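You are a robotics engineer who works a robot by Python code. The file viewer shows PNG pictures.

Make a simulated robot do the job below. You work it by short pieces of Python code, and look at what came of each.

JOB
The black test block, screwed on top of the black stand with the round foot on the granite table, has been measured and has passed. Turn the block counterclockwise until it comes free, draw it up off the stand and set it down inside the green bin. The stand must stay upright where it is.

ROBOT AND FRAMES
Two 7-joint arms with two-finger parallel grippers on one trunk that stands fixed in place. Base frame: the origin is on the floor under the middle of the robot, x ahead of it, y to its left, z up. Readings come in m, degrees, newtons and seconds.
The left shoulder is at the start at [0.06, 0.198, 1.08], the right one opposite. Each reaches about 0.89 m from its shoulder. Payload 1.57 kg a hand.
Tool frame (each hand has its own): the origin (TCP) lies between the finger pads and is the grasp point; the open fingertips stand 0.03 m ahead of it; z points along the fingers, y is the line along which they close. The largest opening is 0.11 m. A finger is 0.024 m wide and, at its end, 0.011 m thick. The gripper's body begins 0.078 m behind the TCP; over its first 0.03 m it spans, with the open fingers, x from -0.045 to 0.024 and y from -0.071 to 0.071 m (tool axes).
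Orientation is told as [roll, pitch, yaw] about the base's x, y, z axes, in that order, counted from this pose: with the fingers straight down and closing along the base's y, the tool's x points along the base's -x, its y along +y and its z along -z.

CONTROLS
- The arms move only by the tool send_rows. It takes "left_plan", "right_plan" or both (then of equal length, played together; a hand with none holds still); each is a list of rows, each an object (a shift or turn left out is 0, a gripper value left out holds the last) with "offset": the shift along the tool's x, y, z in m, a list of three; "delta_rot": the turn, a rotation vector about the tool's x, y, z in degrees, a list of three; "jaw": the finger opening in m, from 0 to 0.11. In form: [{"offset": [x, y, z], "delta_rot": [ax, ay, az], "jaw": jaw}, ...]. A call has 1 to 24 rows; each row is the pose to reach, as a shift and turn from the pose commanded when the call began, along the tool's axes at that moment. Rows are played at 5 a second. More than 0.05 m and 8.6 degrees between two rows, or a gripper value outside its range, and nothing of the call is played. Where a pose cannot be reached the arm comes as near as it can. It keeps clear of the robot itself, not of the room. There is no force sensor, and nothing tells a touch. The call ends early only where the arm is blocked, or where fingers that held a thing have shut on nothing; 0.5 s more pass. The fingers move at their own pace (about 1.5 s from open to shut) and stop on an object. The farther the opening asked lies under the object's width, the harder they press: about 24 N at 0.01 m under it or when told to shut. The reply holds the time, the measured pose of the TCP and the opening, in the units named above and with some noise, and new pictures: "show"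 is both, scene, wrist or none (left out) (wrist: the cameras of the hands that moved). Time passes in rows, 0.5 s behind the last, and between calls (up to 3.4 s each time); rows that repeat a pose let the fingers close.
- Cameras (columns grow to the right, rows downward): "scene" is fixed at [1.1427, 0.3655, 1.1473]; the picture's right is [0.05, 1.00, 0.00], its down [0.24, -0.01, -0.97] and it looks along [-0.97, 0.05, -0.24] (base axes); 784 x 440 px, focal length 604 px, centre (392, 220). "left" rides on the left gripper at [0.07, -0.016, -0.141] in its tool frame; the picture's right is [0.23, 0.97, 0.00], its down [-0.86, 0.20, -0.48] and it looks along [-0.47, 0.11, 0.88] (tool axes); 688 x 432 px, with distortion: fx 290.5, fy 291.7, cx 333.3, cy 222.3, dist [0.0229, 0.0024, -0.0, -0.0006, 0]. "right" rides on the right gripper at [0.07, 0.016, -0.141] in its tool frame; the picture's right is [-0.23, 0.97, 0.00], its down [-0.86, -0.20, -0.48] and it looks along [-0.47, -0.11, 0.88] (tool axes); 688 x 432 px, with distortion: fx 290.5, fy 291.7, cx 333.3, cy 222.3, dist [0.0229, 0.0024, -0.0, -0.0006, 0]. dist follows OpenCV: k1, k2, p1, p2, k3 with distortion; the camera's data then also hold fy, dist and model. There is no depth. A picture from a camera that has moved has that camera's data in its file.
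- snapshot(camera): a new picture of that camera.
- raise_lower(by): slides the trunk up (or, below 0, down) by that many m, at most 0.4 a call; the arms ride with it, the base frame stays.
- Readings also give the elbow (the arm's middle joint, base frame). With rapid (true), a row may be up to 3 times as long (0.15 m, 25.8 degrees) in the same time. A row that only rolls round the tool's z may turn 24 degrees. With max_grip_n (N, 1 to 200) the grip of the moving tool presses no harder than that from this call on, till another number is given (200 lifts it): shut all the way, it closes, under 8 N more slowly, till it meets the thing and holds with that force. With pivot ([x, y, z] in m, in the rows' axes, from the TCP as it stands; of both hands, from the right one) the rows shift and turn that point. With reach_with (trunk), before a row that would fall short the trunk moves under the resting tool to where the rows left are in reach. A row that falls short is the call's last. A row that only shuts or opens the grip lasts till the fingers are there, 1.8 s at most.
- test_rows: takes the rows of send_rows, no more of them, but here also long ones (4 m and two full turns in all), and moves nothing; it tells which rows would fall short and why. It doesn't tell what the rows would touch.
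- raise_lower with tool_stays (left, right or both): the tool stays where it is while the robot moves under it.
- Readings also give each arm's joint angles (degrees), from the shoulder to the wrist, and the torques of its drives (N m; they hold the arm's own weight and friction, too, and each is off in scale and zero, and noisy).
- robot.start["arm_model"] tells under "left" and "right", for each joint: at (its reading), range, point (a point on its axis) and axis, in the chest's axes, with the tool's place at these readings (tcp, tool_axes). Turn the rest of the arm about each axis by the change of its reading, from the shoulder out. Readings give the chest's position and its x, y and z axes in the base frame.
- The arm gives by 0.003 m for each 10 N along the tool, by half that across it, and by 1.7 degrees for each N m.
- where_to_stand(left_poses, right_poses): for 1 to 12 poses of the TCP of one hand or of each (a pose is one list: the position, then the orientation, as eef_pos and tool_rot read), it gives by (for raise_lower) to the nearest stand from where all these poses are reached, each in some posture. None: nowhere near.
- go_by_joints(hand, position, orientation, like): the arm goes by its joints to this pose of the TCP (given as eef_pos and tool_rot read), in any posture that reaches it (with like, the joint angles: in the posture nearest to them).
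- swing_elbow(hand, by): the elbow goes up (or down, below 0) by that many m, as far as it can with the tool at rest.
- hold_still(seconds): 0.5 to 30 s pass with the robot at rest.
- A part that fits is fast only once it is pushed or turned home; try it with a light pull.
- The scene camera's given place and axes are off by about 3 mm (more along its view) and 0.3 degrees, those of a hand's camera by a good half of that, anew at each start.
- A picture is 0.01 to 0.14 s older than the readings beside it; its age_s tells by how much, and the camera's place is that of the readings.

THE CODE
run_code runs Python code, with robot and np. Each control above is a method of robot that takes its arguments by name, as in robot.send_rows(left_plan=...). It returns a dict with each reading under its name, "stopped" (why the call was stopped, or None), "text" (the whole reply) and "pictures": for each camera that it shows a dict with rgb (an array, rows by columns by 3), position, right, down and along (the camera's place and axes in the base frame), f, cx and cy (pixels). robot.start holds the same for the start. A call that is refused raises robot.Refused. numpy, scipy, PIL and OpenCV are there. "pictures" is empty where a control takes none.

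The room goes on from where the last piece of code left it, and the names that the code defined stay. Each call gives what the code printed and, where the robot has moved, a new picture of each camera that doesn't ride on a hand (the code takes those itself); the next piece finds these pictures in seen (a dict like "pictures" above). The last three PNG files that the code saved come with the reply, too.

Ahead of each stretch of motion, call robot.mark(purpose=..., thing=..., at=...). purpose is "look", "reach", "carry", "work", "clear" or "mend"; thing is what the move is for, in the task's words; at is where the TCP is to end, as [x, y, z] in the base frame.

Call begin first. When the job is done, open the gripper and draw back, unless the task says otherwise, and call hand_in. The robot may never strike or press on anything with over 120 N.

Request:
begin()

```text
The code runs in /workdir/runs/start0.
t: 0.0
left_eef_pos: [0.1869, 0.5783, 1.0606]
left_tool_rot: [-0.2, 0.0, 0.0]
left_opening: 0.1101
left_joint angles: [76.7, -12.4, 9.1, 102.8, -5.9, 71.0, -66.5]
left_joint torques: [-1.55, -9.71, 0.27, -8.48, -0.09, 0.06, 0.06]
left_elbow: [0.0602, 0.2752, 1.3807]
right_eef_pos: [0.3866, 0.0622, 1.0993]
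right_tool_rot: [0.0, 0.0, 0.0]
right_opening: 0.1103
right_joint angles: [-45.3, 22.1, 0.5, 93.9, -14.3, 79.1, 50.4]
right_joint torques: [-3.29, -9.94, 2.5, -6.95, -0.06, 0.01, -0.04]
right_elbow: [0.1635, -0.1906, 1.3708]
trunk travel left (down, up): [-0.528, 0.062]
chest position: [0.0004, 0.0013, 1.0792]
chest axes: [[1.0, -0.0002, -0.0007], [0.0002, 1.0, -0.0012], [0.0007, 0.0012, 1.0]]
at 0 s; pictures: scene
```

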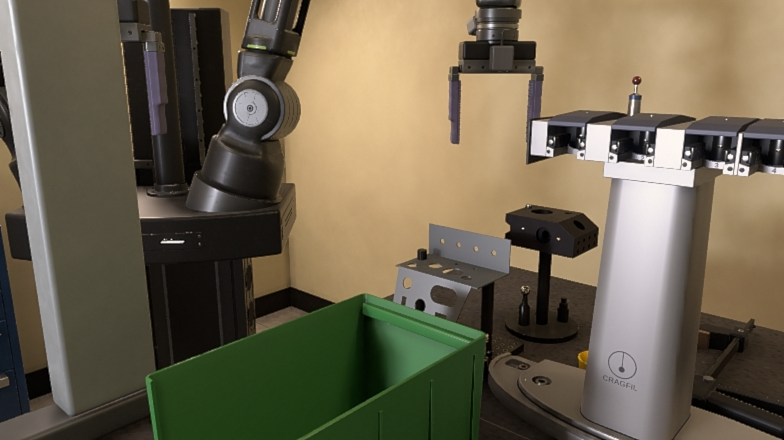

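```python
from PIL import Image
import json
print({k:v for k,v in robot.start.items() if k not in('pictures','text')})
def save(p,name,scale=1):
    im=Image.fromarray(p['rgb'])
    if scale!=1: im=im.resize((int(im.width*scale),int(im.height*scale)),Image.LANCZOS)
    im.save(name)
S={}
for c in ['scene','left','right']:
    r=robot.snapshot(camera=c)
    p=r['pictures'][c]; S[c]=p
    print(c,{k:v for k,v in p.items() if k!='rgb'})
    save(p,c+'0.png',2)
```

```text
{'stopped': None, 't': 0.0, 'left_eef_pos': [0.1869, 0.5783, 1.0606], 'left_tool_rot': [-0.2, 0.0, 0.0], 'left_opening': 0.1101, 'left_joint angles': [76.7, -12.4, 9.1, 102.8, -5.9, 71.0, -66.5], 'left_joint torques': [-1.55, -9.71, 0.27, -8.48, -0.09, 0.06, 0.06], 'left_elbow': [0.0602, 0.2752, 1.3807], 'right_eef_pos': [0.3866, 0.0622, 1.0993], 'right_tool_rot': [0.0, 0.0, 0.0], 'right_opening': 0.1103, 'right_joint angles': [-45.3, 22.1, 0.5, 93.9, -14.3, 79.1, 50.4], 'right_joint torques': [-3.29, -9.94, 2.5, -6.95, -0.06, 0.01, -0.04], 'right_elbow': [0.1635, -0.1906, 1.3708], 'trunk travel left (down, up)': [-0.528, 0.062], 'chest position': [0.0004, 0.0013, 1.0792], 'chest axes': [[1.0, -0.0002, -0.0007], [0.0002, 1.0, -0.0012], [0.0007, 0.0012, 1.0]], 'arm_model': {'left': {'at': [76.66, -12.4, 9.05, 102.76, -5.94, 70.98, -66.48], 'range': [[-129.0, 129.0], [-84.0, 118.0], [-147.0, 147.0], [2.0, 147.0], [-164.0, 164.0], [-81.0, 81.0], [-172.0, 172.0]], 'point': [[0.0593, 0.1423, -0.1501], [0.0592, 0.1971, 0.0005], [0.0546, 0.2098, 0.0919], [0.0573, 0.2727, 0.3013], [0.099, 0.3778, 0.3004], [0.185, 0.5754, 0.2265], [0.185, 0.5755, 0.1565]], 'axis': [[-0.0007, 0.3418, 0.9398], [-0.973, 0.2168, -0.0795], [0.0502, -0.1375, -0.9892], [-0.9254, 0.3662, -0.0979], [-0.3775, -0.8673, 0.3246], [-0.9169, 0.3991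, 0.0], [-0.0006, -0.0013, 1.0]], 'slides': [False, False, False, False, False, False, False], 'tcp': [0.1851, 0.5757, -0.0165], 'tool_axes': [[-1.0, 0.0, -0.0006], [0.0, 1.0, 0.0013], [0.0006, 0.0013, -1.0]]}, 'right': {'at': [-45.32, 22.06, 0.55, 93.87, -14.28, 79.08, 50.44], 'range': [[-129.0, 129.0], [-84.0, 118.0], [-147.0, 147.0], [2.0, 147.0], [-164.0, 164.0], [-81.0, 81.0], [-172.0, 172.0]], 'point': [[0.0593, -0.1446, -0.1505], [0.0592, -0.1997, 0.0], [0.0836, -0.206, 0.089], [0.1636, -0.1935, 0.292], [0.2417, -0.1129, 0.3062], [0.3843, 0.0595, 0.2634], [0.3843, 0.0596, 0.1934]], 'axis': [[0.0007, 0.344, -0.939], [-0.7113, 0.6602, 0.2414], [0.2634, -0.0681, 0.9623], [-0.7175, 0.653, 0.2426], [0.6257, 0.7571, -0.1877], [-0.7708, 0.6371, 0.0004], [0.0008, 0.0015, -1.0]], 'slides': [False, False, False, False, False, False, False], 'tcp': [0.3845, 0.0599, 0.0204], 'tool_axes': [[-1.0, 0.0003, -0.0008], [0.0003, 1.0, 0.0015], [0.0008, 0.0015, -1.0]]}}}
scene {'position': array([1.1427, 0.3655, 1.1473]), 'right': array([0.0511, 0.9987, 0.    ]), 'down': array([ 0.2403, -0.0123, -0.9706]), 'along': array([-0.9694,  0.0496, -0.2406]), 'f': 604.4, 'cx': 392.0, 'cy': 220.0, 'age_s': 0.09}
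left {'position': array([0.1167, 0.564 , 1.2022]), 'right': array([-0.2272,  0.9739, -0.001 ]), 'down': array([0.8562, 0.2003, 0.4763]), 'along': array([ 0.4641,  0.1074, -0.8793]), 'f': 290.5, 'cx': 333.3, 'cy': 222.3, 'fy': 291.7, 'dist': array([ 0.0229,  0.0024, -0.    , -0.0006,  0.    ]), 'model': 'radial', 'age_s': 0.104}
right {'position': array([0.3181, 0.0793, 1.2399]), 'right': array([ 2.273e-01,  9.738e-01, -6.000e-04]), 'down': array([ 0.8556, -0.1994,  0.4775]), 'along': array([ 0.465 , -0.1091, -0.8786]), 'f': 290.5, 'cx': 333.3, 'cy': 222.3, 'fy': 291.7, 'dist': array([ 0.0229,  0.0024, -0.    , -0.0006,  0.    ]), 'model': 'radial', 'age_s': 0.103}
at 0 s; pictures: scene0.png, left0.png, right0.png
```

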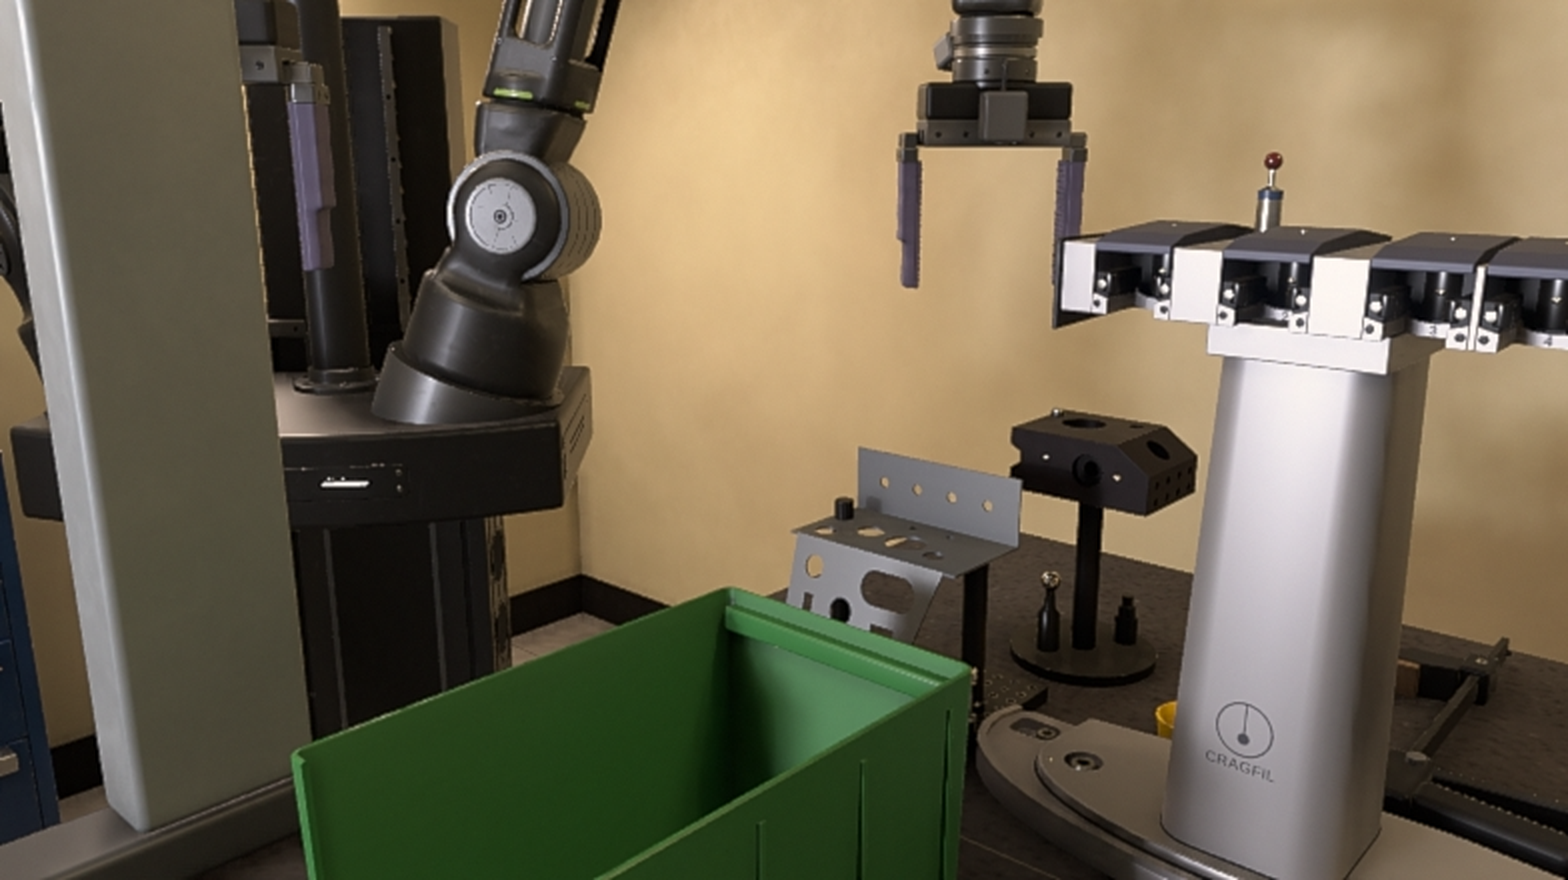

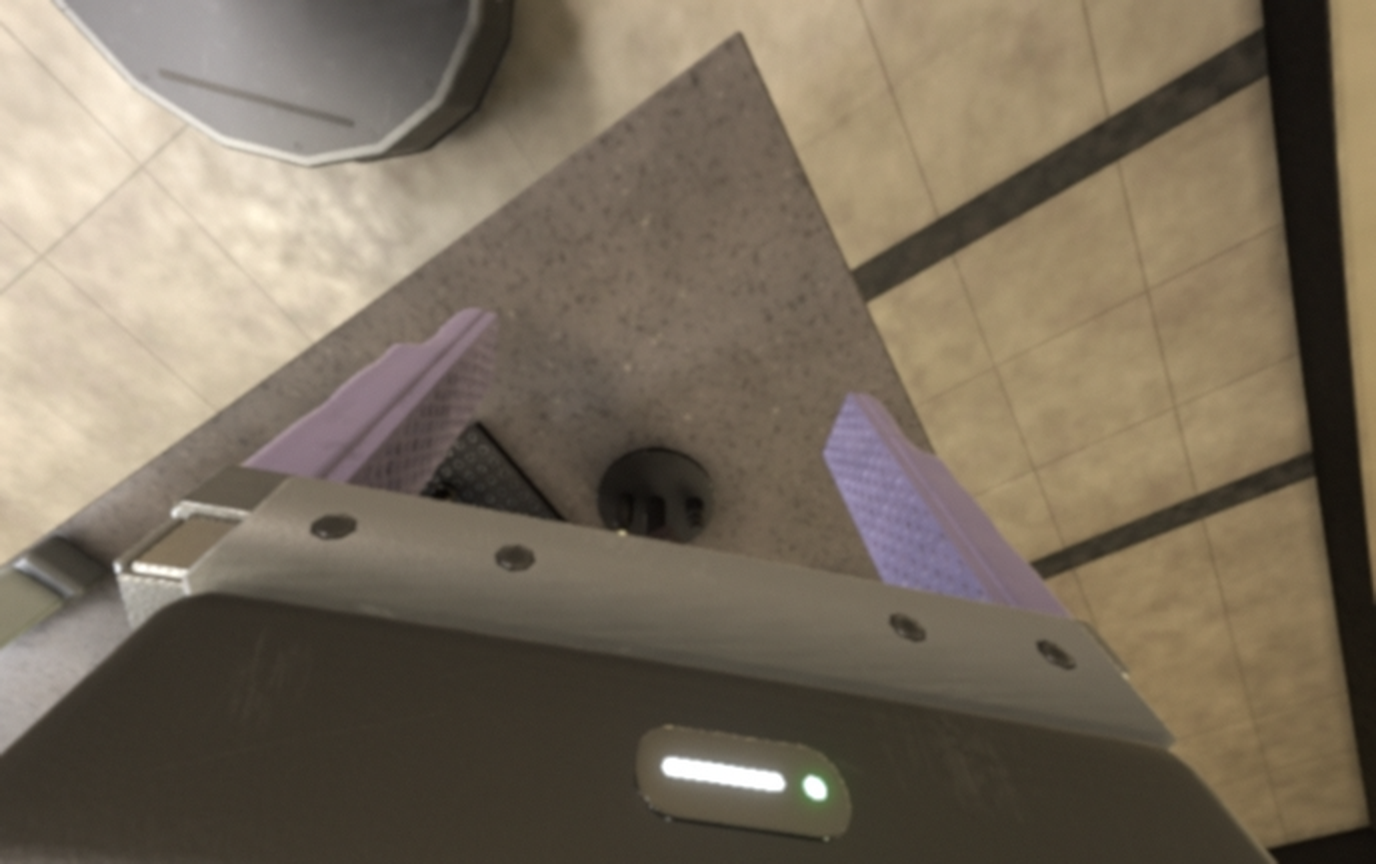

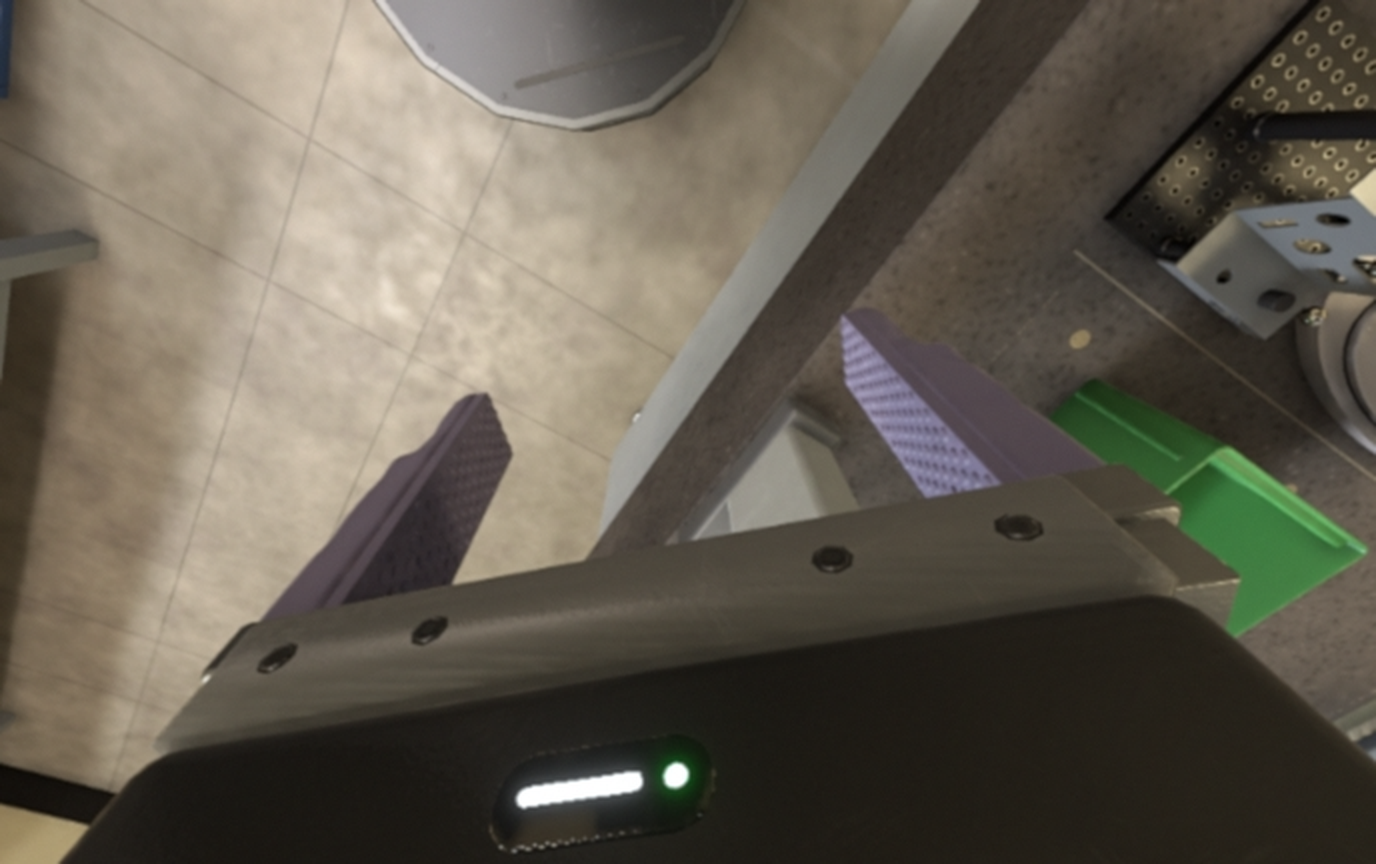

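```python
import cv2
from scipy.spatial.transform import Rotation as Rot
def ray(p,u,v):
    if 'dist' in p:
        K=np.array([[p['f'],0,p['cx']],[0,p['fy'],p['cy']],[0,0,1]])
        x,y=cv2.undistortPoints(np.array([[[u,v]]],float),K,np.array(p['dist'],float))[0,0]
    else:
        x,y=(u-p['cx'])/p['f'],(v-p['cy'])/p['f']
    d=np.array(p['along'])+x*np.array(p['right'])+y*np.array(p['down'])
    return np.array(p['position']),d/np.linalg.norm(d)
def proj(p,X):
    X=np.atleast_2d(X)-np.array(p['position'])
    c=np.stack([X@p['right'],X@p['down'],X@p['along']],1)
    if 'dist' in p:
        K=np.array([[p['f'],0,p['cx']],[0,p['fy'],p['cy']],[0,0,1]])
        return cv2.projectPoints(c,np.zeros(3),np.zeros(3),K,np.array(p['dist'],float))[0][:,0]
    return np.stack([p['cx']+p['f']*c[:,0]/c[:,2],p['cy']+p['f']*c[:,1]/c[:,2]],1)
def tri(*obs):
    A=np.zeros((3,3));b=np.zeros(3);rs=[]
    for p,u,v in obs:
        o,d=ray(p,u,v);M=np.eye(3)-np.outer(d,d);A+=M;b+=M@o;rs.append((o,M))
    X=np.linalg.solve(A,b)
    return X.round(4),[round(float(np.linalg.norm(M@(X-o))),4) for o,M in rs]
def atz(p,u,v,z):
    o,d=ray(p,u,v);return (o+d*(z-o[2])/d[2]).round(4)
def crop(p,box,name,s=6,gamma=1.0):
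    a=p['rgb'].astype(float)/255
    a=(a**gamma*255).astype(np.uint8)
    im=Image.fromarray(a).crop(box);im=im.resize((im.width*s,im.height*s),Image.BICUBIC);im.save(name)
print('foot',tri((S['scene'],541.5,326),(S['left'],327.5,247.5)))
print('bin corner',tri((S['scene'],365,294),(S['right'],612,224)))
print('bin corner2',tri((S['scene'],486,334),(S['right'],683,274)))
crop(S['scene'],(480,190,630,360),'c1.png',6,0.55)
crop(S['left'],(270,200,390,290),'c2.png',8,0.55)
```

```text
foot (array([0.3751, 0.6134, 0.8026]), [0.0008, 0.0008])
bin corner (array([0.5628, 0.3676, 0.9261]), [0.0, 0.0])
bin corner2 (array([0.664 , 0.4709, 0.9254]), [0.0007, 0.0007])
at 0 s; pictures: c1.png, c2.png
```

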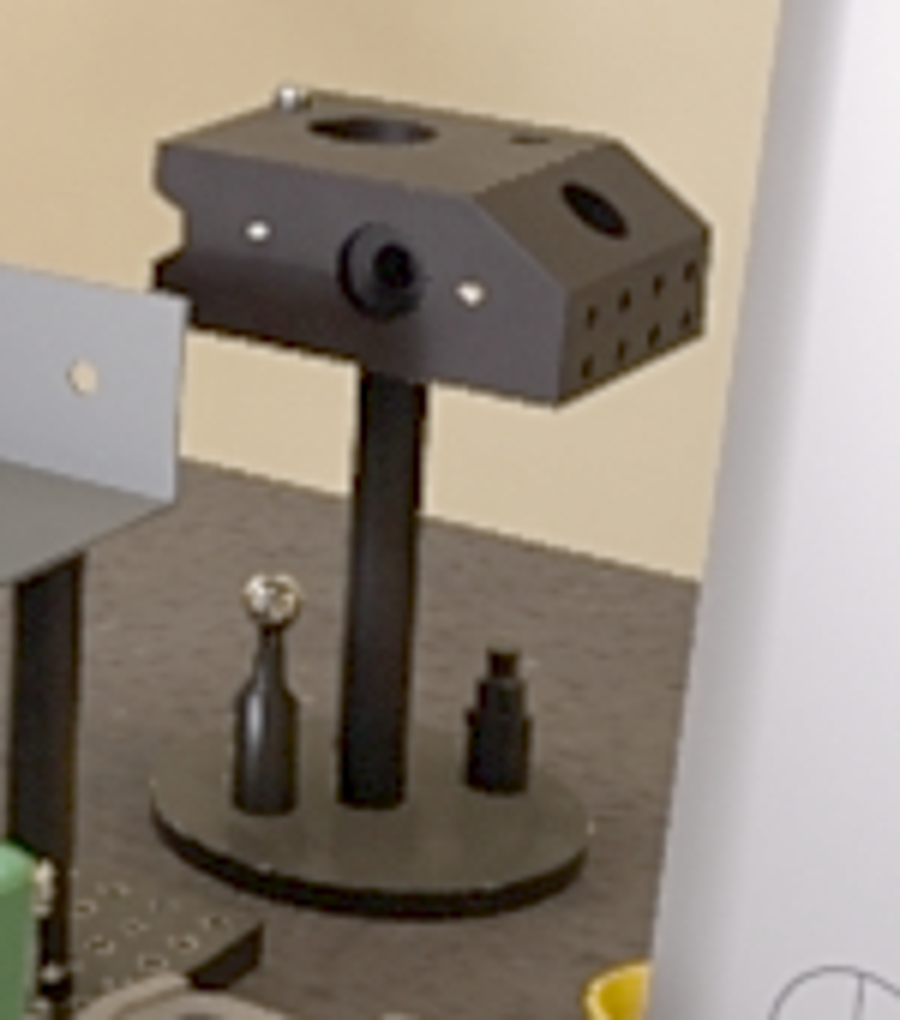

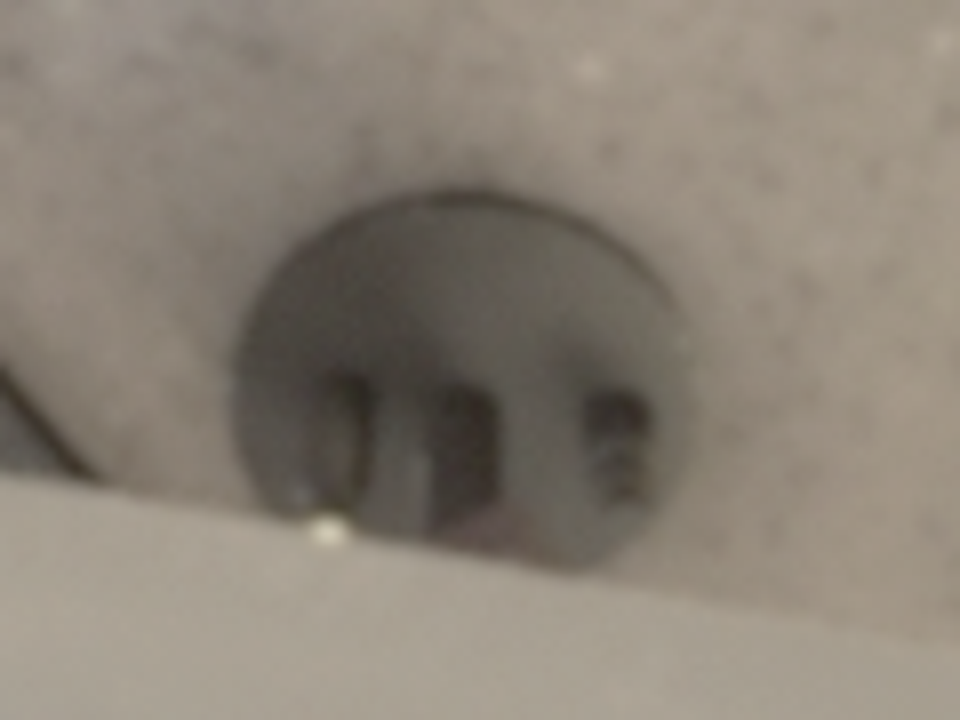

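```python
from scipy.optimize import least_squares
sc=S['scene']
def c2p(x,y,ox=480,oy=190,s=6): return (ox+(x+0.5)/s-0.5,oy+(y+0.5)/s-0.5)
print('post base',tri((sc,*c2p(372,797)),(S['left'],*c2p(465,405,270,200,8))))
print('ball',tri((sc,*c2p(272,600)),(S['left'],*c2p(330,535,270,200,8))))
print('stub base',tri((sc,*c2p(497,783)),(S['left'],*c2p(617,415,270,200,8))))
pts=np.array([c2p(*q) for q in [(160,145),(472,198),(566,291),(556,406),(705,335),(711,228),(617,139),(312,90)]])
def model(q,c=(0.375,0.6134)):
    yaw,L,W,zb,zt,a,zc,off=q
    ex=np.array([np.cos(yaw),np.sin(yaw),0]);ey=np.array([-np.sin(yaw),np.cos(yaw),0])
    C=np.array([c[0],c[1],0])+off*ex
    P=lambda l,w,z:C+l*ex+w*ey+[0,0,z]
    return np.array([P(-L/2,-W/2,zt),P(L/2-a,-W/2,zt),P(L/2,-W/2,zc),P(L/2,-W/2,zb),P(L/2,W/2,zb),P(L/2,W/2,zc),P(L/2-a,W/2,zt),P(-L/2,W/2,zt)])
f=least_squares(lambda q:(proj(sc,model(q))-pts).ravel(),[0.9,0.1,0.06,0.92,0.96,0.02,0.94,0])
print(np.degrees(f.x[0]),f.x.round(4),f.fun.round(2))
print(model(f.x).round(3))
crop(sc,(370,200,540,400),'c1.png',5,0.6)
crop(S['right'],(520,0,688,330),'c2.png',4,0.7)
crop(sc,(480,60,784,440),'c3.png',3,0.7)
```

```text
post base (array([0.3761, 0.6135, 0.8085]), [0.0014, 0.0014])
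ball (array([0.3767, 0.5883, 0.8576]), [0.0024, 0.0024])
stub base (array([0.371 , 0.6442, 0.8092]), [0.0012, 0.0012])
45.36581033129595 [0.7918 0.0979 0.0704 0.9216 0.9623 0.0226 0.9462 0.0041] [-0.46 -0.39 -0.21 -0.02  0.21  0.13  0.44  0.02 -0.6  -0.04 -0.08 -0.13
  0.2   0.18  0.5   0.24]
[[0.369 0.557 0.962]
 [0.421 0.61  0.962]
 [0.437 0.626 0.946]
 [0.437 0.626 0.922]
 [0.387 0.676 0.922]
 [0.387 0.676 0.946]
 [0.371 0.66  0.962]
 [0.318 0.606 0.962]]
at 0 s; pictures: c1.png, c2.png, c3.png
```

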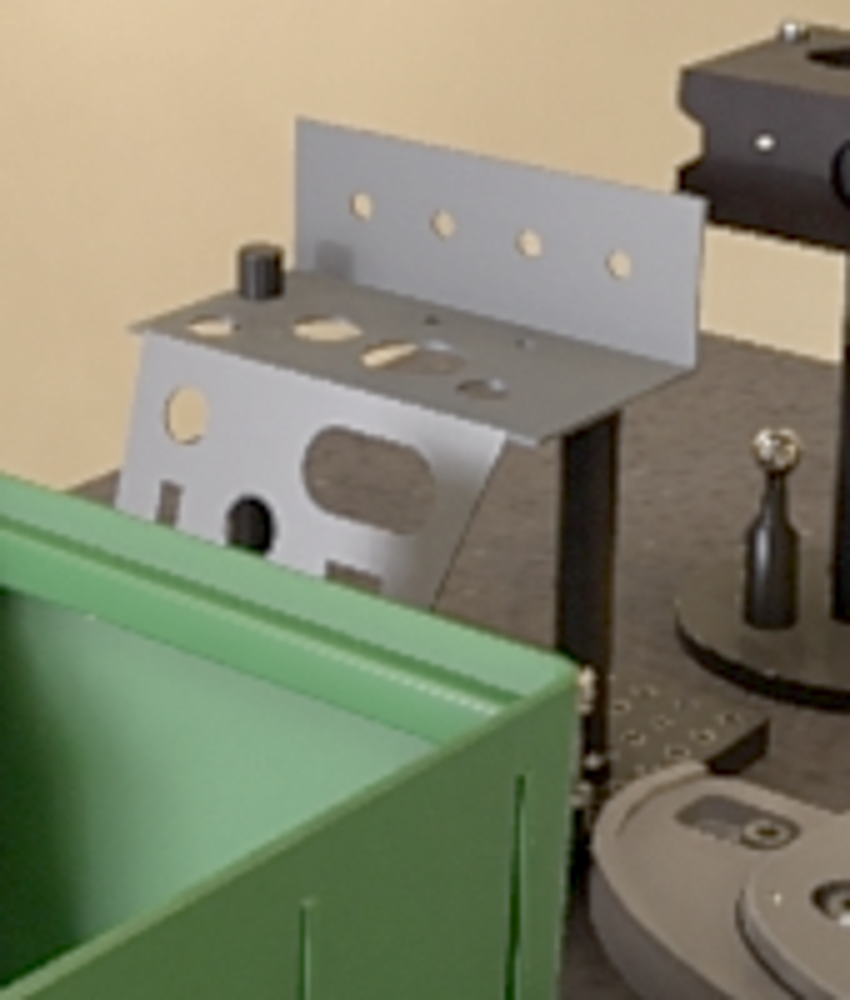

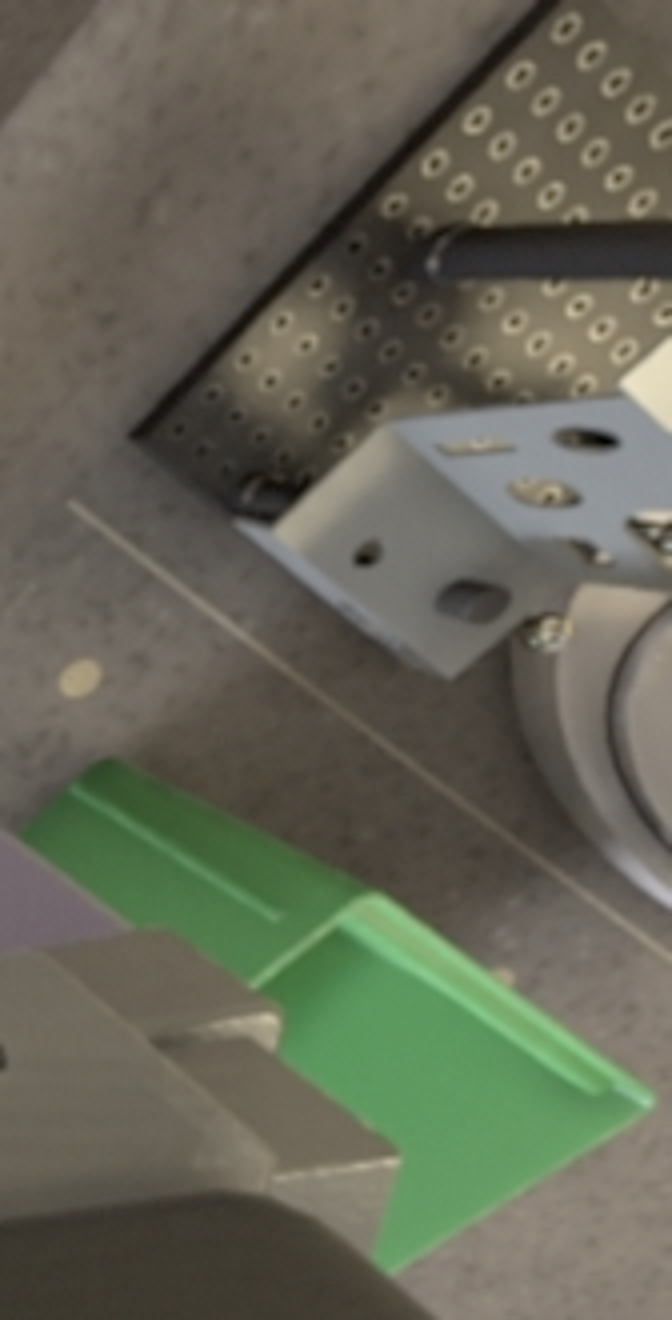

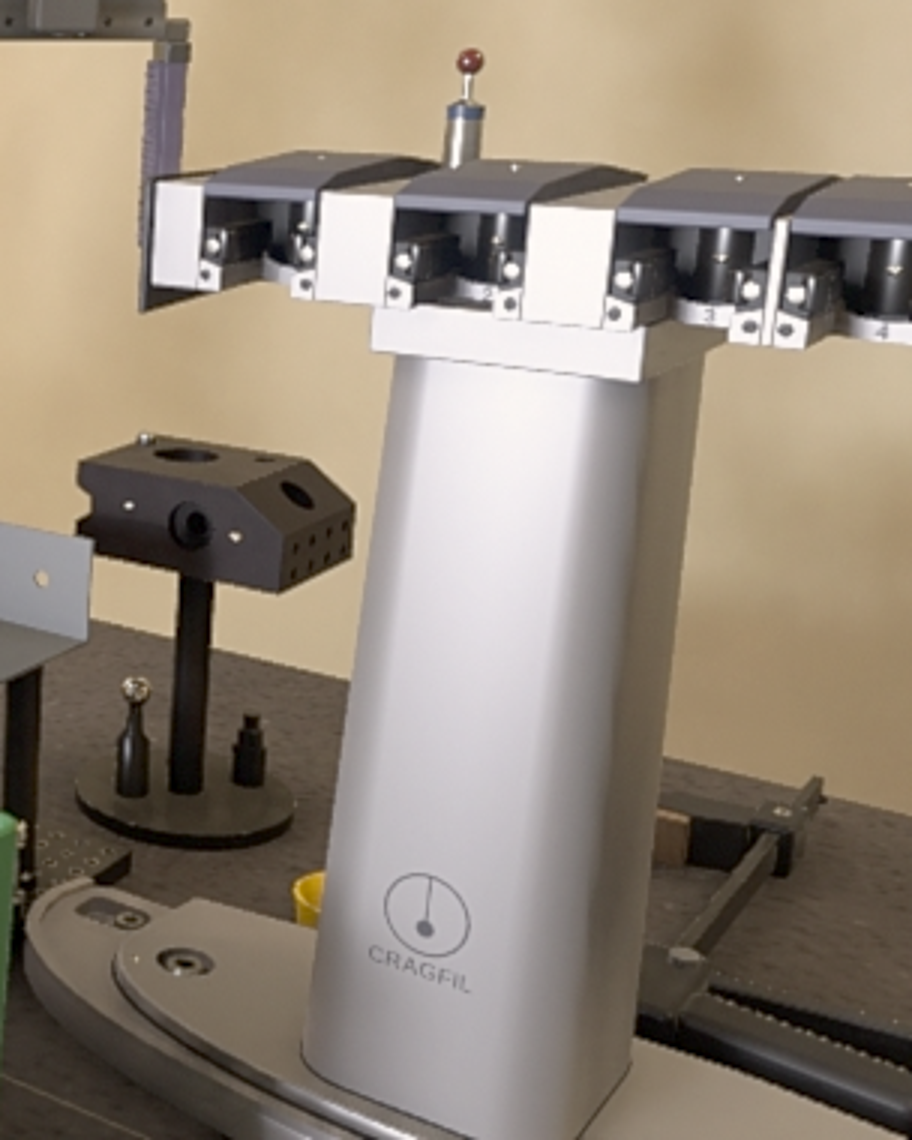

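```python
def uv(P): 
    P=np.array(P);return np.array([(P[0]+P[1])/2**.5,(P[1]-P[0])/2**.5,P[2]]).round(3)
def xy(u,v,z): return np.array([(u-v)/2**.5,(u+v)/2**.5,z])
def pr(n,P): print(n,np.round(P,3),'uv',uv(P))
L0,R0=S['left'],S['right']
pr('stand',[0.375,0.6135,0.8])
pr('table corner',atz(L0,370,16,0.8)); pr('edge',atz(L0,100,212,0.8)); pr('edge2',atz(L0,465,225,0.8))
pr('plate corner L',atz(L0,239,212,0.81)); pr('plate edge L',atz(L0,280,259,0.81))
pr('plate corner R',atz(R0,553,109,0.81)); pr('plate corner scene',atz(sc,523,344,0.81))
pr('bin rim near',atz(sc,148,376,0.926))
pr('bin rim far side',atz(sc,300,439,0.926))
pr('bin bottom',atz(R0,547,190,0.8))
pr('upright base',atz(R0,396,205,0.82)); pr('upright base',atz(R0,420,222,0.82))
pr('upright base sc',atz(sc,70,415,0.83)); pr('upright base sc',atz(sc,155,385,0.83));pr('upright base sc',atz(sc,53,402,0.83))
for z in (0.82,0.83):
    pr('rack col base',atz(sc,581,412,z)); pr('rack col base',atz(sc,690,415,z))
pr('rack foot tip',atz(sc,488,370,0.815))
pr('yellow',atz(sc,583,366,0.80))
print('sheet corner',tri((sc,396,265.5),(R0,675,96)))
print('sheet hole',tri((sc,407,283),(R0,666.5,110)))
X=tri((sc,396,265.5),(R0,675,96))[0]
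for n,q in dict(a=(396,265.5),b=(478,288),c=(509,273),d=(429,254)).items(): pr('sheet '+n,atz(sc,*q,X[2]))
```

```text
stand [0.375 0.614 0.8  ] uv [0.699 0.169 0.8  ]
table corner [0.063 0.594 0.8  ] uv [0.464 0.375 0.8  ]
edge [0.392 0.263 0.8  ] uv [ 0.464 -0.091  0.8  ]
edge2 [0.286 0.816 0.8  ] uv [0.78  0.375 0.8  ]
plate corner L [0.339 0.47  0.81 ] uv [0.572 0.093 0.81 ]
plate edge L [0.41  0.542 0.81 ] uv [0.673 0.093 0.81 ]
plate corner R [0.442 0.36  0.81 ] uv [ 0.567 -0.059  0.81 ]
plate corner scene [0.445 0.568 0.81 ] uv [0.716 0.086 0.81 ]
bin rim near [0.724 0.205 0.926] uv [ 0.657 -0.368  0.926]
bin rim far side [0.81  0.326 0.926] uv [ 0.803 -0.343  0.926]
bin bottom [0.572 0.372 0.8  ] uv [ 0.668 -0.141  0.8  ]
upright base [0.533 0.132 0.82 ] uv [ 0.47  -0.284  0.82 ]
upright base [0.572 0.166 0.82 ] uv [ 0.522 -0.287  0.82 ]
upright base sc [0.616 0.087 0.83 ] uv [ 0.497 -0.374  0.83 ]
upright base sc [0.563 0.149 0.83 ] uv [ 0.503 -0.293  0.83 ]
upright base sc [0.592 0.059 0.83 ] uv [ 0.46  -0.376  0.83 ]
rack col base [0.62  0.579 0.82 ] uv [ 0.848 -0.029  0.82 ]
rack col base [0.63  0.684 0.82 ] uv [0.929 0.038 0.82 ]
rack col base [0.636 0.572 0.83 ] uv [ 0.854 -0.045  0.83 ]
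rack col base [0.646 0.674 0.83 ] uv [0.933 0.02  0.83 ]
rack foot tip [0.52  0.507 0.815] uv [ 0.727 -0.009  0.815]
yellow [0.488 0.63  0.8  ] uv [0.791 0.1   0.8  ]
sheet corner (array([0.4293, 0.4071, 0.9121]), [0.0002, 0.0002])
sheet hole (array([0.448 , 0.4195, 0.8957]), [0.0002, 0.0002])
sheet a [0.43  0.407 0.912] uv [ 0.592 -0.016  0.912]
sheet b [0.514 0.494 0.912] uv [ 0.712 -0.014  0.912]
sheet c [0.465 0.54  0.912] uv [0.711 0.053 0.912]
sheet d [0.384 0.453 0.912] uv [0.592 0.049 0.912]
at 0 s; pictures: none, as the robot has not moved
```

```python
B0=np.diag([-1.,1,-1])
def Rof(rpy): return Rot.from_euler('xyz',rpy,degrees=True).as_matrix()@B0
def rpyof(R): return Rot.from_matrix(R@B0).as_euler('xyz',degrees=True)
cmd={'left':(np.array(robot.start['left_eef_pos']),Rof([0,0,0])),'right':(np.array(robot.start['right_eef_pos']),Rof([0,0,0]))}
def rows(hand,poses):
    p0,R0_=cmd[hand];out=[]
    for P,R,j in poses:
        d={'offset':(R0_.T@(np.array(P)-p0)).tolist(),'delta_rot':Rot.from_matrix(R0_.T@R).as_rotvec(degrees=True).tolist()}
        if j is not None:d['jaw']=float(j)
        out.append(d)
    return out
C=np.array([0.3755,0.6135])
def T(hand,poses):
    r=robot.test_rows(**{hand+'_plan':rows(hand,poses)});print(r['text']);return r
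r=T('left',[([*C,1.03],Rof([0,0,-135]),None),([*C,0.955],Rof([0,0,-135]),None)]+[([*C,0.955],Rof([0,0,a]),None) for a in (-45,45,135,180,200,215,225)])
print({k:v for k,v in r.items() if k!='text'})
r=T('left',[([*C,1.03],Rof([0,0,45]),None),([*C,0.955],Rof([0,0,45]),None)]+[([*C,0.955],Rof([0,0,a]),None) for a in (135,180,200,215,225,240)])
for v in (-0.21,-0.24):
    r=T('left',[(xy(0.73,v,1.0),Rof([0,0,45]),None),(xy(0.73,v,0.835),Rof([0,0,45]),None)])
    print(robot.where_to_stand(left_poses=[[*xy(0.73,v,1.0),0,0,45],[*xy(0.73,v,0.835),0,0,45]])['text'])
for pitch in (-90,-75):
    print(robot.where_to_stand(left_poses=[[*C,0.955,0,0,45]],right_poses=[[C[0]-0.005,C[1]-0.014,0.89,0,pitch,68]])['text'])
```

```text
left hand would fall short: row 7 (row 7: joint 6, 7 at its end (1 is at the shoulder); short by 0.001 m and 7.0 degrees; another posture of the arm reaches the last pose; with reach_with the robot looks for a place from which the rows are in reach)
{'stopped': None, 'left hand would fall short': 'row 7 (row 7: joint 6, 7 at its end (1 is at the shoulder); short by 0.001 m and 7.0 degrees; another posture of the arm reaches the last pose; with reach_with the robot looks for a place from which the rows are in reach)', 'pictures': {}}
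left hand would fall short: row 5 (row 5: joint 6, 7 at its end (1 is at the shoulder); short by 0.001 m and 7.0 degrees; another posture of the arm reaches the last pose; with reach_with the robot looks for a place from which the rows are in reach)
left hand would fall short: row 1, 2 (row 1: joint 6 at its end (1 is at the shoulder); short by 0.055 m and 5.0 degrees; another posture of the arm reaches the last pose; with reach_with the robot looks for a place from which the rows are in reach)
by: None
left hand would fall short: row 1, 2 (row 1: joint 6 at its end (1 is at the shoulder); short by 0.076 m and 7.0 degrees; another posture of the arm reaches the last pose; with reach_with the robot looks for a place from which the rows are in reach)
by: None
by: None
by: None
at 0 s; pictures: scene
```

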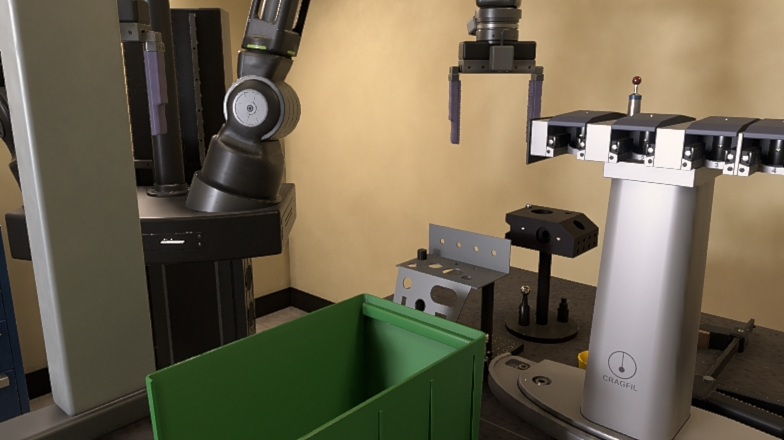

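```python
AM=robot.start['arm_model']
def fk(hand,q,cz=1.0792):
    m=AM[hand];R=np.eye(3);t=np.zeros(3);P=[]
    for i in range(7):
        a=np.array(m['axis'][i]);a=a/np.linalg.norm(a);p=np.array(m['point'][i])
        P.append(R@p+t)
        Ri=Rot.from_rotvec(a*np.radians(q[i]-m['at'][i])).as_matrix()
        t=R@(p-Ri@p)+t;R=R@Ri
    c=np.array([0.0004,0.0013,cz])
    return R@np.array(m['tcp'])+t+c,R@np.array(m['tool_axes']).T,np.array(P)+c
def ik(hand,P,R,cz=1.0792,q0=None,mg=1):
    m=AM[hand];rg=np.array(m['range']);q0=np.array(m['at'] if q0 is None else q0,float)
    def f(q):
        p,r,_=fk(hand,q,cz)
        return np.r_[(p-P)*1000,Rot.from_matrix(r.T@R).as_rotvec(degrees=True)*3,(q-q0)*0.003]
    s=least_squares(f,np.clip(q0,rg[:,0]+mg+.01,rg[:,1]-mg-.01),bounds=(rg[:,0]+mg,rg[:,1]-mg))
    return s.x.round(1),round(np.linalg.norm(s.fun[:3]),1),round(np.linalg.norm(s.fun[3:6])/3,1)
def lean(az,deg,yaw):
    ax=np.array([np.sin(np.radians(az)),-np.cos(np.radians(az)),0])
    return Rot.from_rotvec(ax*np.radians(deg)).as_matrix()@Rof([0,0,yaw])
for cz in (1.079,1.14):
    print('cz',cz)
    for z in (0.955,1.0,1.04):
        print(' stand',z,ik('left',[*C,z],Rof([0,0,45]),cz))
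    for v in (-0.21,-0.24):
      for z in (0.98,0.835):
        for l in (0,5,10,15,20):
            print(' bin',v,z,l,ik('left',xy(0.73,v,z),lean(16,l,45),cz))
for cz in (1.14,1.08,1.0,0.92):
    print('right',cz,ik('right',[C[0]-0.005,C[1]-0.014,0.89],Rof([0,-80,68]),cz,[-60,60,0,20,0,0,0]))
```

```text
cz 1.079
 stand 0.955 (array([ 52.3,  19.3,   5.7,  81.4, -16.9,  65.5,   3.1]), np.float64(0.0), np.float64(0.0))
 stand 1.0 (array([ 52.8,  16.9,   8. ,  77.6, -17.1,  71.9,   3. ]), np.float64(0.0), np.float64(0.0))
 stand 1.04 (array([ 52.7,  15.5,   9.5,  73.1, -17.2,  78. ,   2.7]), np.float64(0.0), np.float64(0.0))
 bin -0.21 0.98 0 (array([  1.1,  52.5, -24.5,  41.4,  -0. ,  80. ,  29.4]), np.float64(4.3), np.float64(3.2))
 bin -0.21 0.98 5 (array([  9.3,  49.5,  -2.1,  43.8, -18.8,  78.3,  36.1]), np.float64(0.0), np.float64(0.0))
 bin -0.21 0.98 10 (array([  9.4,  43.1,  -1.3,  55.6, -20.9,  68.4,  38.6]), np.float64(0.0), np.float64(0.0))
 bin -0.21 0.98 15 (array([  9.5,  38.2,  -0.9,  65. , -23.1,  59.4,  41.1]), np.float64(0.0), np.float64(0.0))
 bin -0.21 0.98 20 (array([  9.2,  34.1,  -1.3,  73. , -25.4,  50.9,  43.7]), np.float64(0.0), np.float64(0.0))
 bin -0.21 0.835 0 (array([ 12.9,  63.8,  -5.4,  40.5, -15.3,  71.1,  34.4]), np.float64(0.0), np.float64(0.0))
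 bin -0.21 0.835 5 (array([ 11.5,  57.3,  -7. ,  53.4, -15.5,  60. ,  36. ]), np.float64(0.0), np.float64(0.0))
 bin -0.21 0.835 10 (array([  9.7,  52.7,  -9.6,  63. , -15.1,  50.1,  37. ]), np.float64(0.0), np.float64(0.0))
 bin -0.21 0.835 15 (array([  6.6,  49.4, -14. ,  71.1, -13.1,  40.6,  37. ]), np.float64(0.0), np.float64(0.0))
 bin -0.21 0.835 20 (array([  1.7,  47.4, -21. ,  78. ,  -7.3,  31.2,  34.2]), np.float64(0.0), np.float64(0.0))
 bin -0.24 0.98 0 (array([  0.1,  55.4, -23.8,  37.4,  -0. ,  80. ,  31.7]), np.float64(6.8), np.float64(4.9))
 bin -0.24 0.98 5 (array([  0.2,  56.1, -23.8,  35.8,  -0.1,  80. ,  31.8]), np.float64(1.1), np.float64(0.8))
 bin -0.24 0.98 10 (array([  6.7,  48.4,  -2.6,  47.7, -19.9,  71.5,  39.4]), np.float64(0.0), np.float64(0.0))
 bin -0.24 0.98 15 (array([  6.4,  42.7,  -2.5,  58.6, -22.1,  61.8,  42.1]), np.float64(0.0), np.float64(0.0))
 bin -0.24 0.98 20 (array([  5.8,  38.3,  -3.1,  67.4, -24.4,  52.9,  44.9]), np.float64(0.0), np.float64(0.0))
 bin -0.24 0.835 0 (array([ 11.6,  72.7,  -4.4,  24.9, -15.6,  78.4,  34.9]), np.float64(0.0), np.float64(0.0))
 bin -0.24 0.835 5 (array([  9.9,  62.6,  -6.5,  44.6, -15.5,  64.1,  37.4]), np.float64(0.0), np.float64(0.0))
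 bin -0.24 0.835 10 (array([  8.1,  57. ,  -9.1,  56.2, -15.2,  53.4,  38.9]), np.float64(0.0), np.float64(0.0))
 bin -0.24 0.835 15 (array([  5.2,  53.2, -13.3,  65.2, -13.6,  43.5,  39.4]), np.float64(0.0), np.float64(0.0))
 bin -0.24 0.835 20 (array([  0.5,  50.9, -20. ,  72.8,  -8.8,  33.9,  37.7]), np.float64(0.0), np.float64(0.0))
cz 1.14
 stand 0.955 (array([ 50.8,  23.9,   1.7,  84.5, -16.2,  57.3,   2.7]), np.float64(0.0), np.float64(0.0))
 stand 1.0 (array([ 52. ,  20.3,   4.8,  82.4, -16.8,  63.2,   3. ]), np.float64(0.0), np.float64(0.0))
 stand 1.04 (array([ 52.6,  17.9,   7. ,  79.5, -17. ,  68.8,   3. ]), np.float64(0.0), np.float64(0.0))
 bin -0.21 0.98 0 (array([  5.2,  59.9, -21.7,  36.4,  -0.6,  80. ,  29.5]), np.float64(0.1), np.float64(0.0))
 bin -0.21 0.98 5 (array([ 10.5,  51.3,  -3.7,  50.5, -17.9,  69.6,  36.6]), np.float64(0.0), np.float64(0.0))
 bin -0.21 0.98 10 (array([  9.8,  45.9,  -4.2,  60.8, -19.3,  60. ,  38.6]), np.float64(0.0), np.float64(0.0))
 bin -0.21 0.98 15 (array([  8.7,  41.6,  -5.7,  69.3, -20.5,  50.9,  40.5]), np.float64(0.0), np.float64(0.0))
 bin -0.21 0.98 20 (array([  6.5,  38.3,  -8.9,  76.7, -20.9,  42. ,  42. ]), np.float64(0.0), np.float64(0.0))
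 bin -0.21 0.835 0 (array([ 14.4,  70.4,  -6.4,  38.1, -14.3,  66.6,  33.8]), np.float64(0.0), np.float64(0.0))
 bin -0.21 0.835 5 (array([ 12.6,  63.8,  -9.2,  51.6, -13.3,  54.9,  35. ]), np.float64(0.0), np.float64(0.0))
 bin -0.21 0.835 10 (array([ 10. ,  59.5, -13.1,  61.5, -11.1,  44.6,  35. ]), np.float64(0.0), np.float64(0.0))
 bin -0.21 0.835 15 (array([  6.1,  56.7, -18.7,  69.5,  -6.1,  34.8,  33. ]), np.float64(0.0), np.float64(0.0))
 bin -0.21 0.835 20 (array([  1.3,  55.5, -25.6,  76.3,   3. ,  25.6,  27.5]), np.float64(0.0), np.float64(0.0))
 bin -0.24 0.98 0 (array([  3.7,  62.9, -21.9,  32.2,  -0.1,  80. ,  31.7]), np.float64(2.9), np.float64(1.9))
 bin -0.24 0.98 5 (array([  8.4,  57.2,  -4.1,  41. , -17.3,  73.7,  37.5]), np.float64(0.0), np.float64(0.0))
 bin -0.24 0.98 10 (array([  7.5,  50.7,  -4.9,  53.7, -18.6,  63. ,  39.8]), np.float64(0.0), np.float64(0.0))
 bin -0.24 0.98 15 (array([  6.2,  45.9,  -6.4,  63.3, -19.8,  53.4,  41.9]), np.float64(0.0), np.float64(0.0))
 bin -0.24 0.98 20 (array([  3.9,  42.2,  -9.6,  71.4, -20.3,  44.3,  43.6]), np.float64(0.0), np.float64(0.0))
 bin -0.24 0.835 0 (array([ 13.7,  81.7,  -4.2,  17.5, -15.7,  76.4,  34. ]), np.float64(0.0), np.float64(0.0))
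 bin -0.24 0.835 5 (array([ 11.4,  69.1,  -8. ,  42.5, -14. ,  59.4,  36.7]), np.float64(0.0), np.float64(0.0))
 bin -0.24 0.835 10 (array([  8.9,  63.7, -11.8,  54.4, -12.2,  48.1,  37.5]), np.float64(0.0), np.float64(0.0))
 bin -0.24 0.835 15 (array([  5.2,  60.3, -17.3,  63.5,  -8. ,  37.9,  36.6]), np.float64(0.0), np.float64(0.0))
 bin -0.24 0.835 20 (array([  0.3,  58.7, -24.5,  70.9,   0.2,  28.3,  32.4]), np.float64(0.0), np.float64(0.0))
right 1.14 (array([-64.8, 117. ,   0. ,  19.2,  -1.2, -17.2,  -7.5]), np.float64(4.7), np.float64(0.4))
right 1.08 (array([-66.8, 103.6,  -2.9,  35.5,   1.9, -20.6,  -6.6]), np.float64(0.0), np.float64(0.0))
right 1.0 (array([-68.8,  91.2,  -4.4,  45.7,   3.7, -18.2,  -6.2]), np.float64(0.0), np.float64(0.0))
right 0.92 (array([-71.1,  82.9,  -7.2,  47.8,   4.6, -11.8,  -4.3]), np.float64(0.0), np.float64(0.0))
at 0 s; pictures: none, as the robot has not moved
```

```python
def prof(n,a=0.2):
    t=np.linspace(0,1,2001);v=np.minimum(1,np.minimum(t,1-t)/a);s=np.cumsum(v);s=(s-s[0])/(s[-1]-s[0])
    return np.interp(np.arange(1,n+1)/n,t,s)
def go(hand,poses,**kw):
    r=robot.send_rows(**{hand+'_plan':rows(hand,poses)},**kw)
    print(r['text'])
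    if r['stopped'] is None: cmd[hand]=(np.array(poses[-1][0],float),poses[-1][1])
    else: print('!!! STOPPED',r['stopped'])
    return r
p0=cmd['left'][0].copy();p1=np.array([*C,1.02])
poses=[(np.r_[(p0+(p1-p0)*s)[:2],p0[2]+(p1[2]-p0[2])*s**2],Rof([0,0,-135*s]),None) for s in prof(20,0.18)]
t=T('left',poses)
if 'fall short' not in t['text'] or 'no' in t['text'][:30]:
    robot.mark(purpose='reach',thing='black test block',at=[*C,0.955])
    r=go('left',poses,show='both')
    L1=robot.snapshot(camera='left')['pictures']['left'];S1=r['pictures']['scene']
    crop(L1,(0,0,688,432),'c1.png',2,0.7)
```

```text
every row is in reach
t: 5.0
left_eef_pos: [0.3768, 0.6105, 1.0212]
left_tool_rot: [0.2, -0.2, -134.8]
left_opening: 0.1101
left_joint angles: [70.0, 17.0, 31.5, 76.2, -24.4, 76.5, -172.5]
left_joint torques: [-2.95, -15.22, 2.41, -7.64, 0.0, -0.11, 0.08]
left_elbow: [0.1189, 0.3934, 1.3122]
right_eef_pos: [0.3867, 0.0623, 1.099]
right_tool_rot: [0.0, 0.1, 0.0]
right_opening: 0.1103
right_joint angles: [-45.3, 22.0, 0.5, 93.9, -14.3, 79.2, 50.5]
right_joint torques: [-3.39, -9.76, 2.47, -6.54, -0.02, -0.02, -0.04]
right_elbow: [0.1653, -0.1892, 1.3723]
left joints allow a turn about the tool's z of: [0.0, -350.0]
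trunk travel left (down, up): [-0.528, 0.062]
chest position: [0.0008, 0.0016, 1.0788]
chest axes: [[1.0, 0.0, -0.0011], [0.0, 1.0, -0.0015], [0.0011, 0.0015, 1.0]]
at 5 s; pictures: scene, c1.png
```

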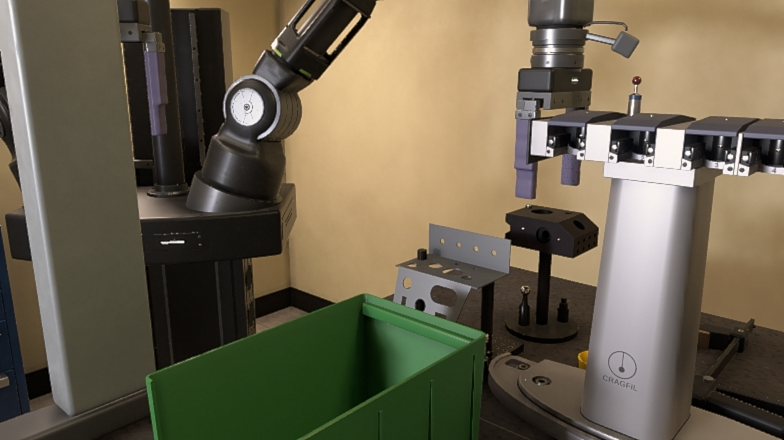

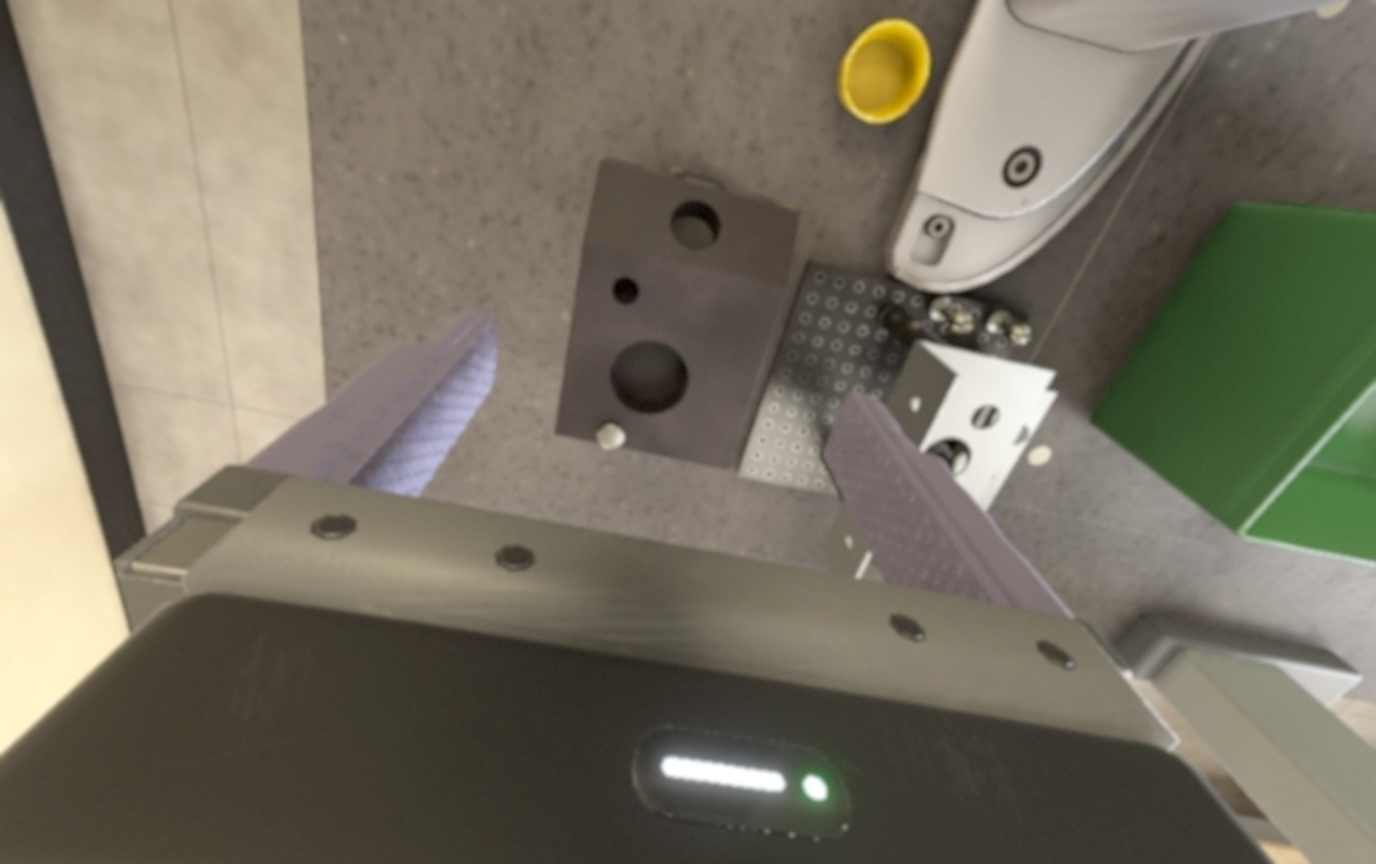

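```python
r=robot.snapshot(camera='left');print(r['text']);L1=r['pictures']['left']
print({k:v for k,v in L1.items() if k!='rgb'})
S1=robot.snapshot(camera='scene')['pictures']['scene']
crop(L1,(260,60,420,250),'c1.png',6,0.6)
crop(S1,(480,150,630,350),'c2.png',6,0.6)
```

```text
taken
{'position': array([0.4141, 0.6751, 1.1616]), 'right': array([ 0.85  , -0.5267,  0.0019]), 'down': array([-0.4627, -0.7451,  0.4805]), 'along': array([-0.2517, -0.4093, -0.877 ]), 'f': 290.5, 'cx': 333.3, 'cy': 222.3, 'fy': 291.7, 'dist': array([ 0.0229,  0.0024, -0.    , -0.0006,  0.    ]), 'model': 'radial', 'age_s': 0.097}
at 5 s; pictures: c1.png, c2.png
```

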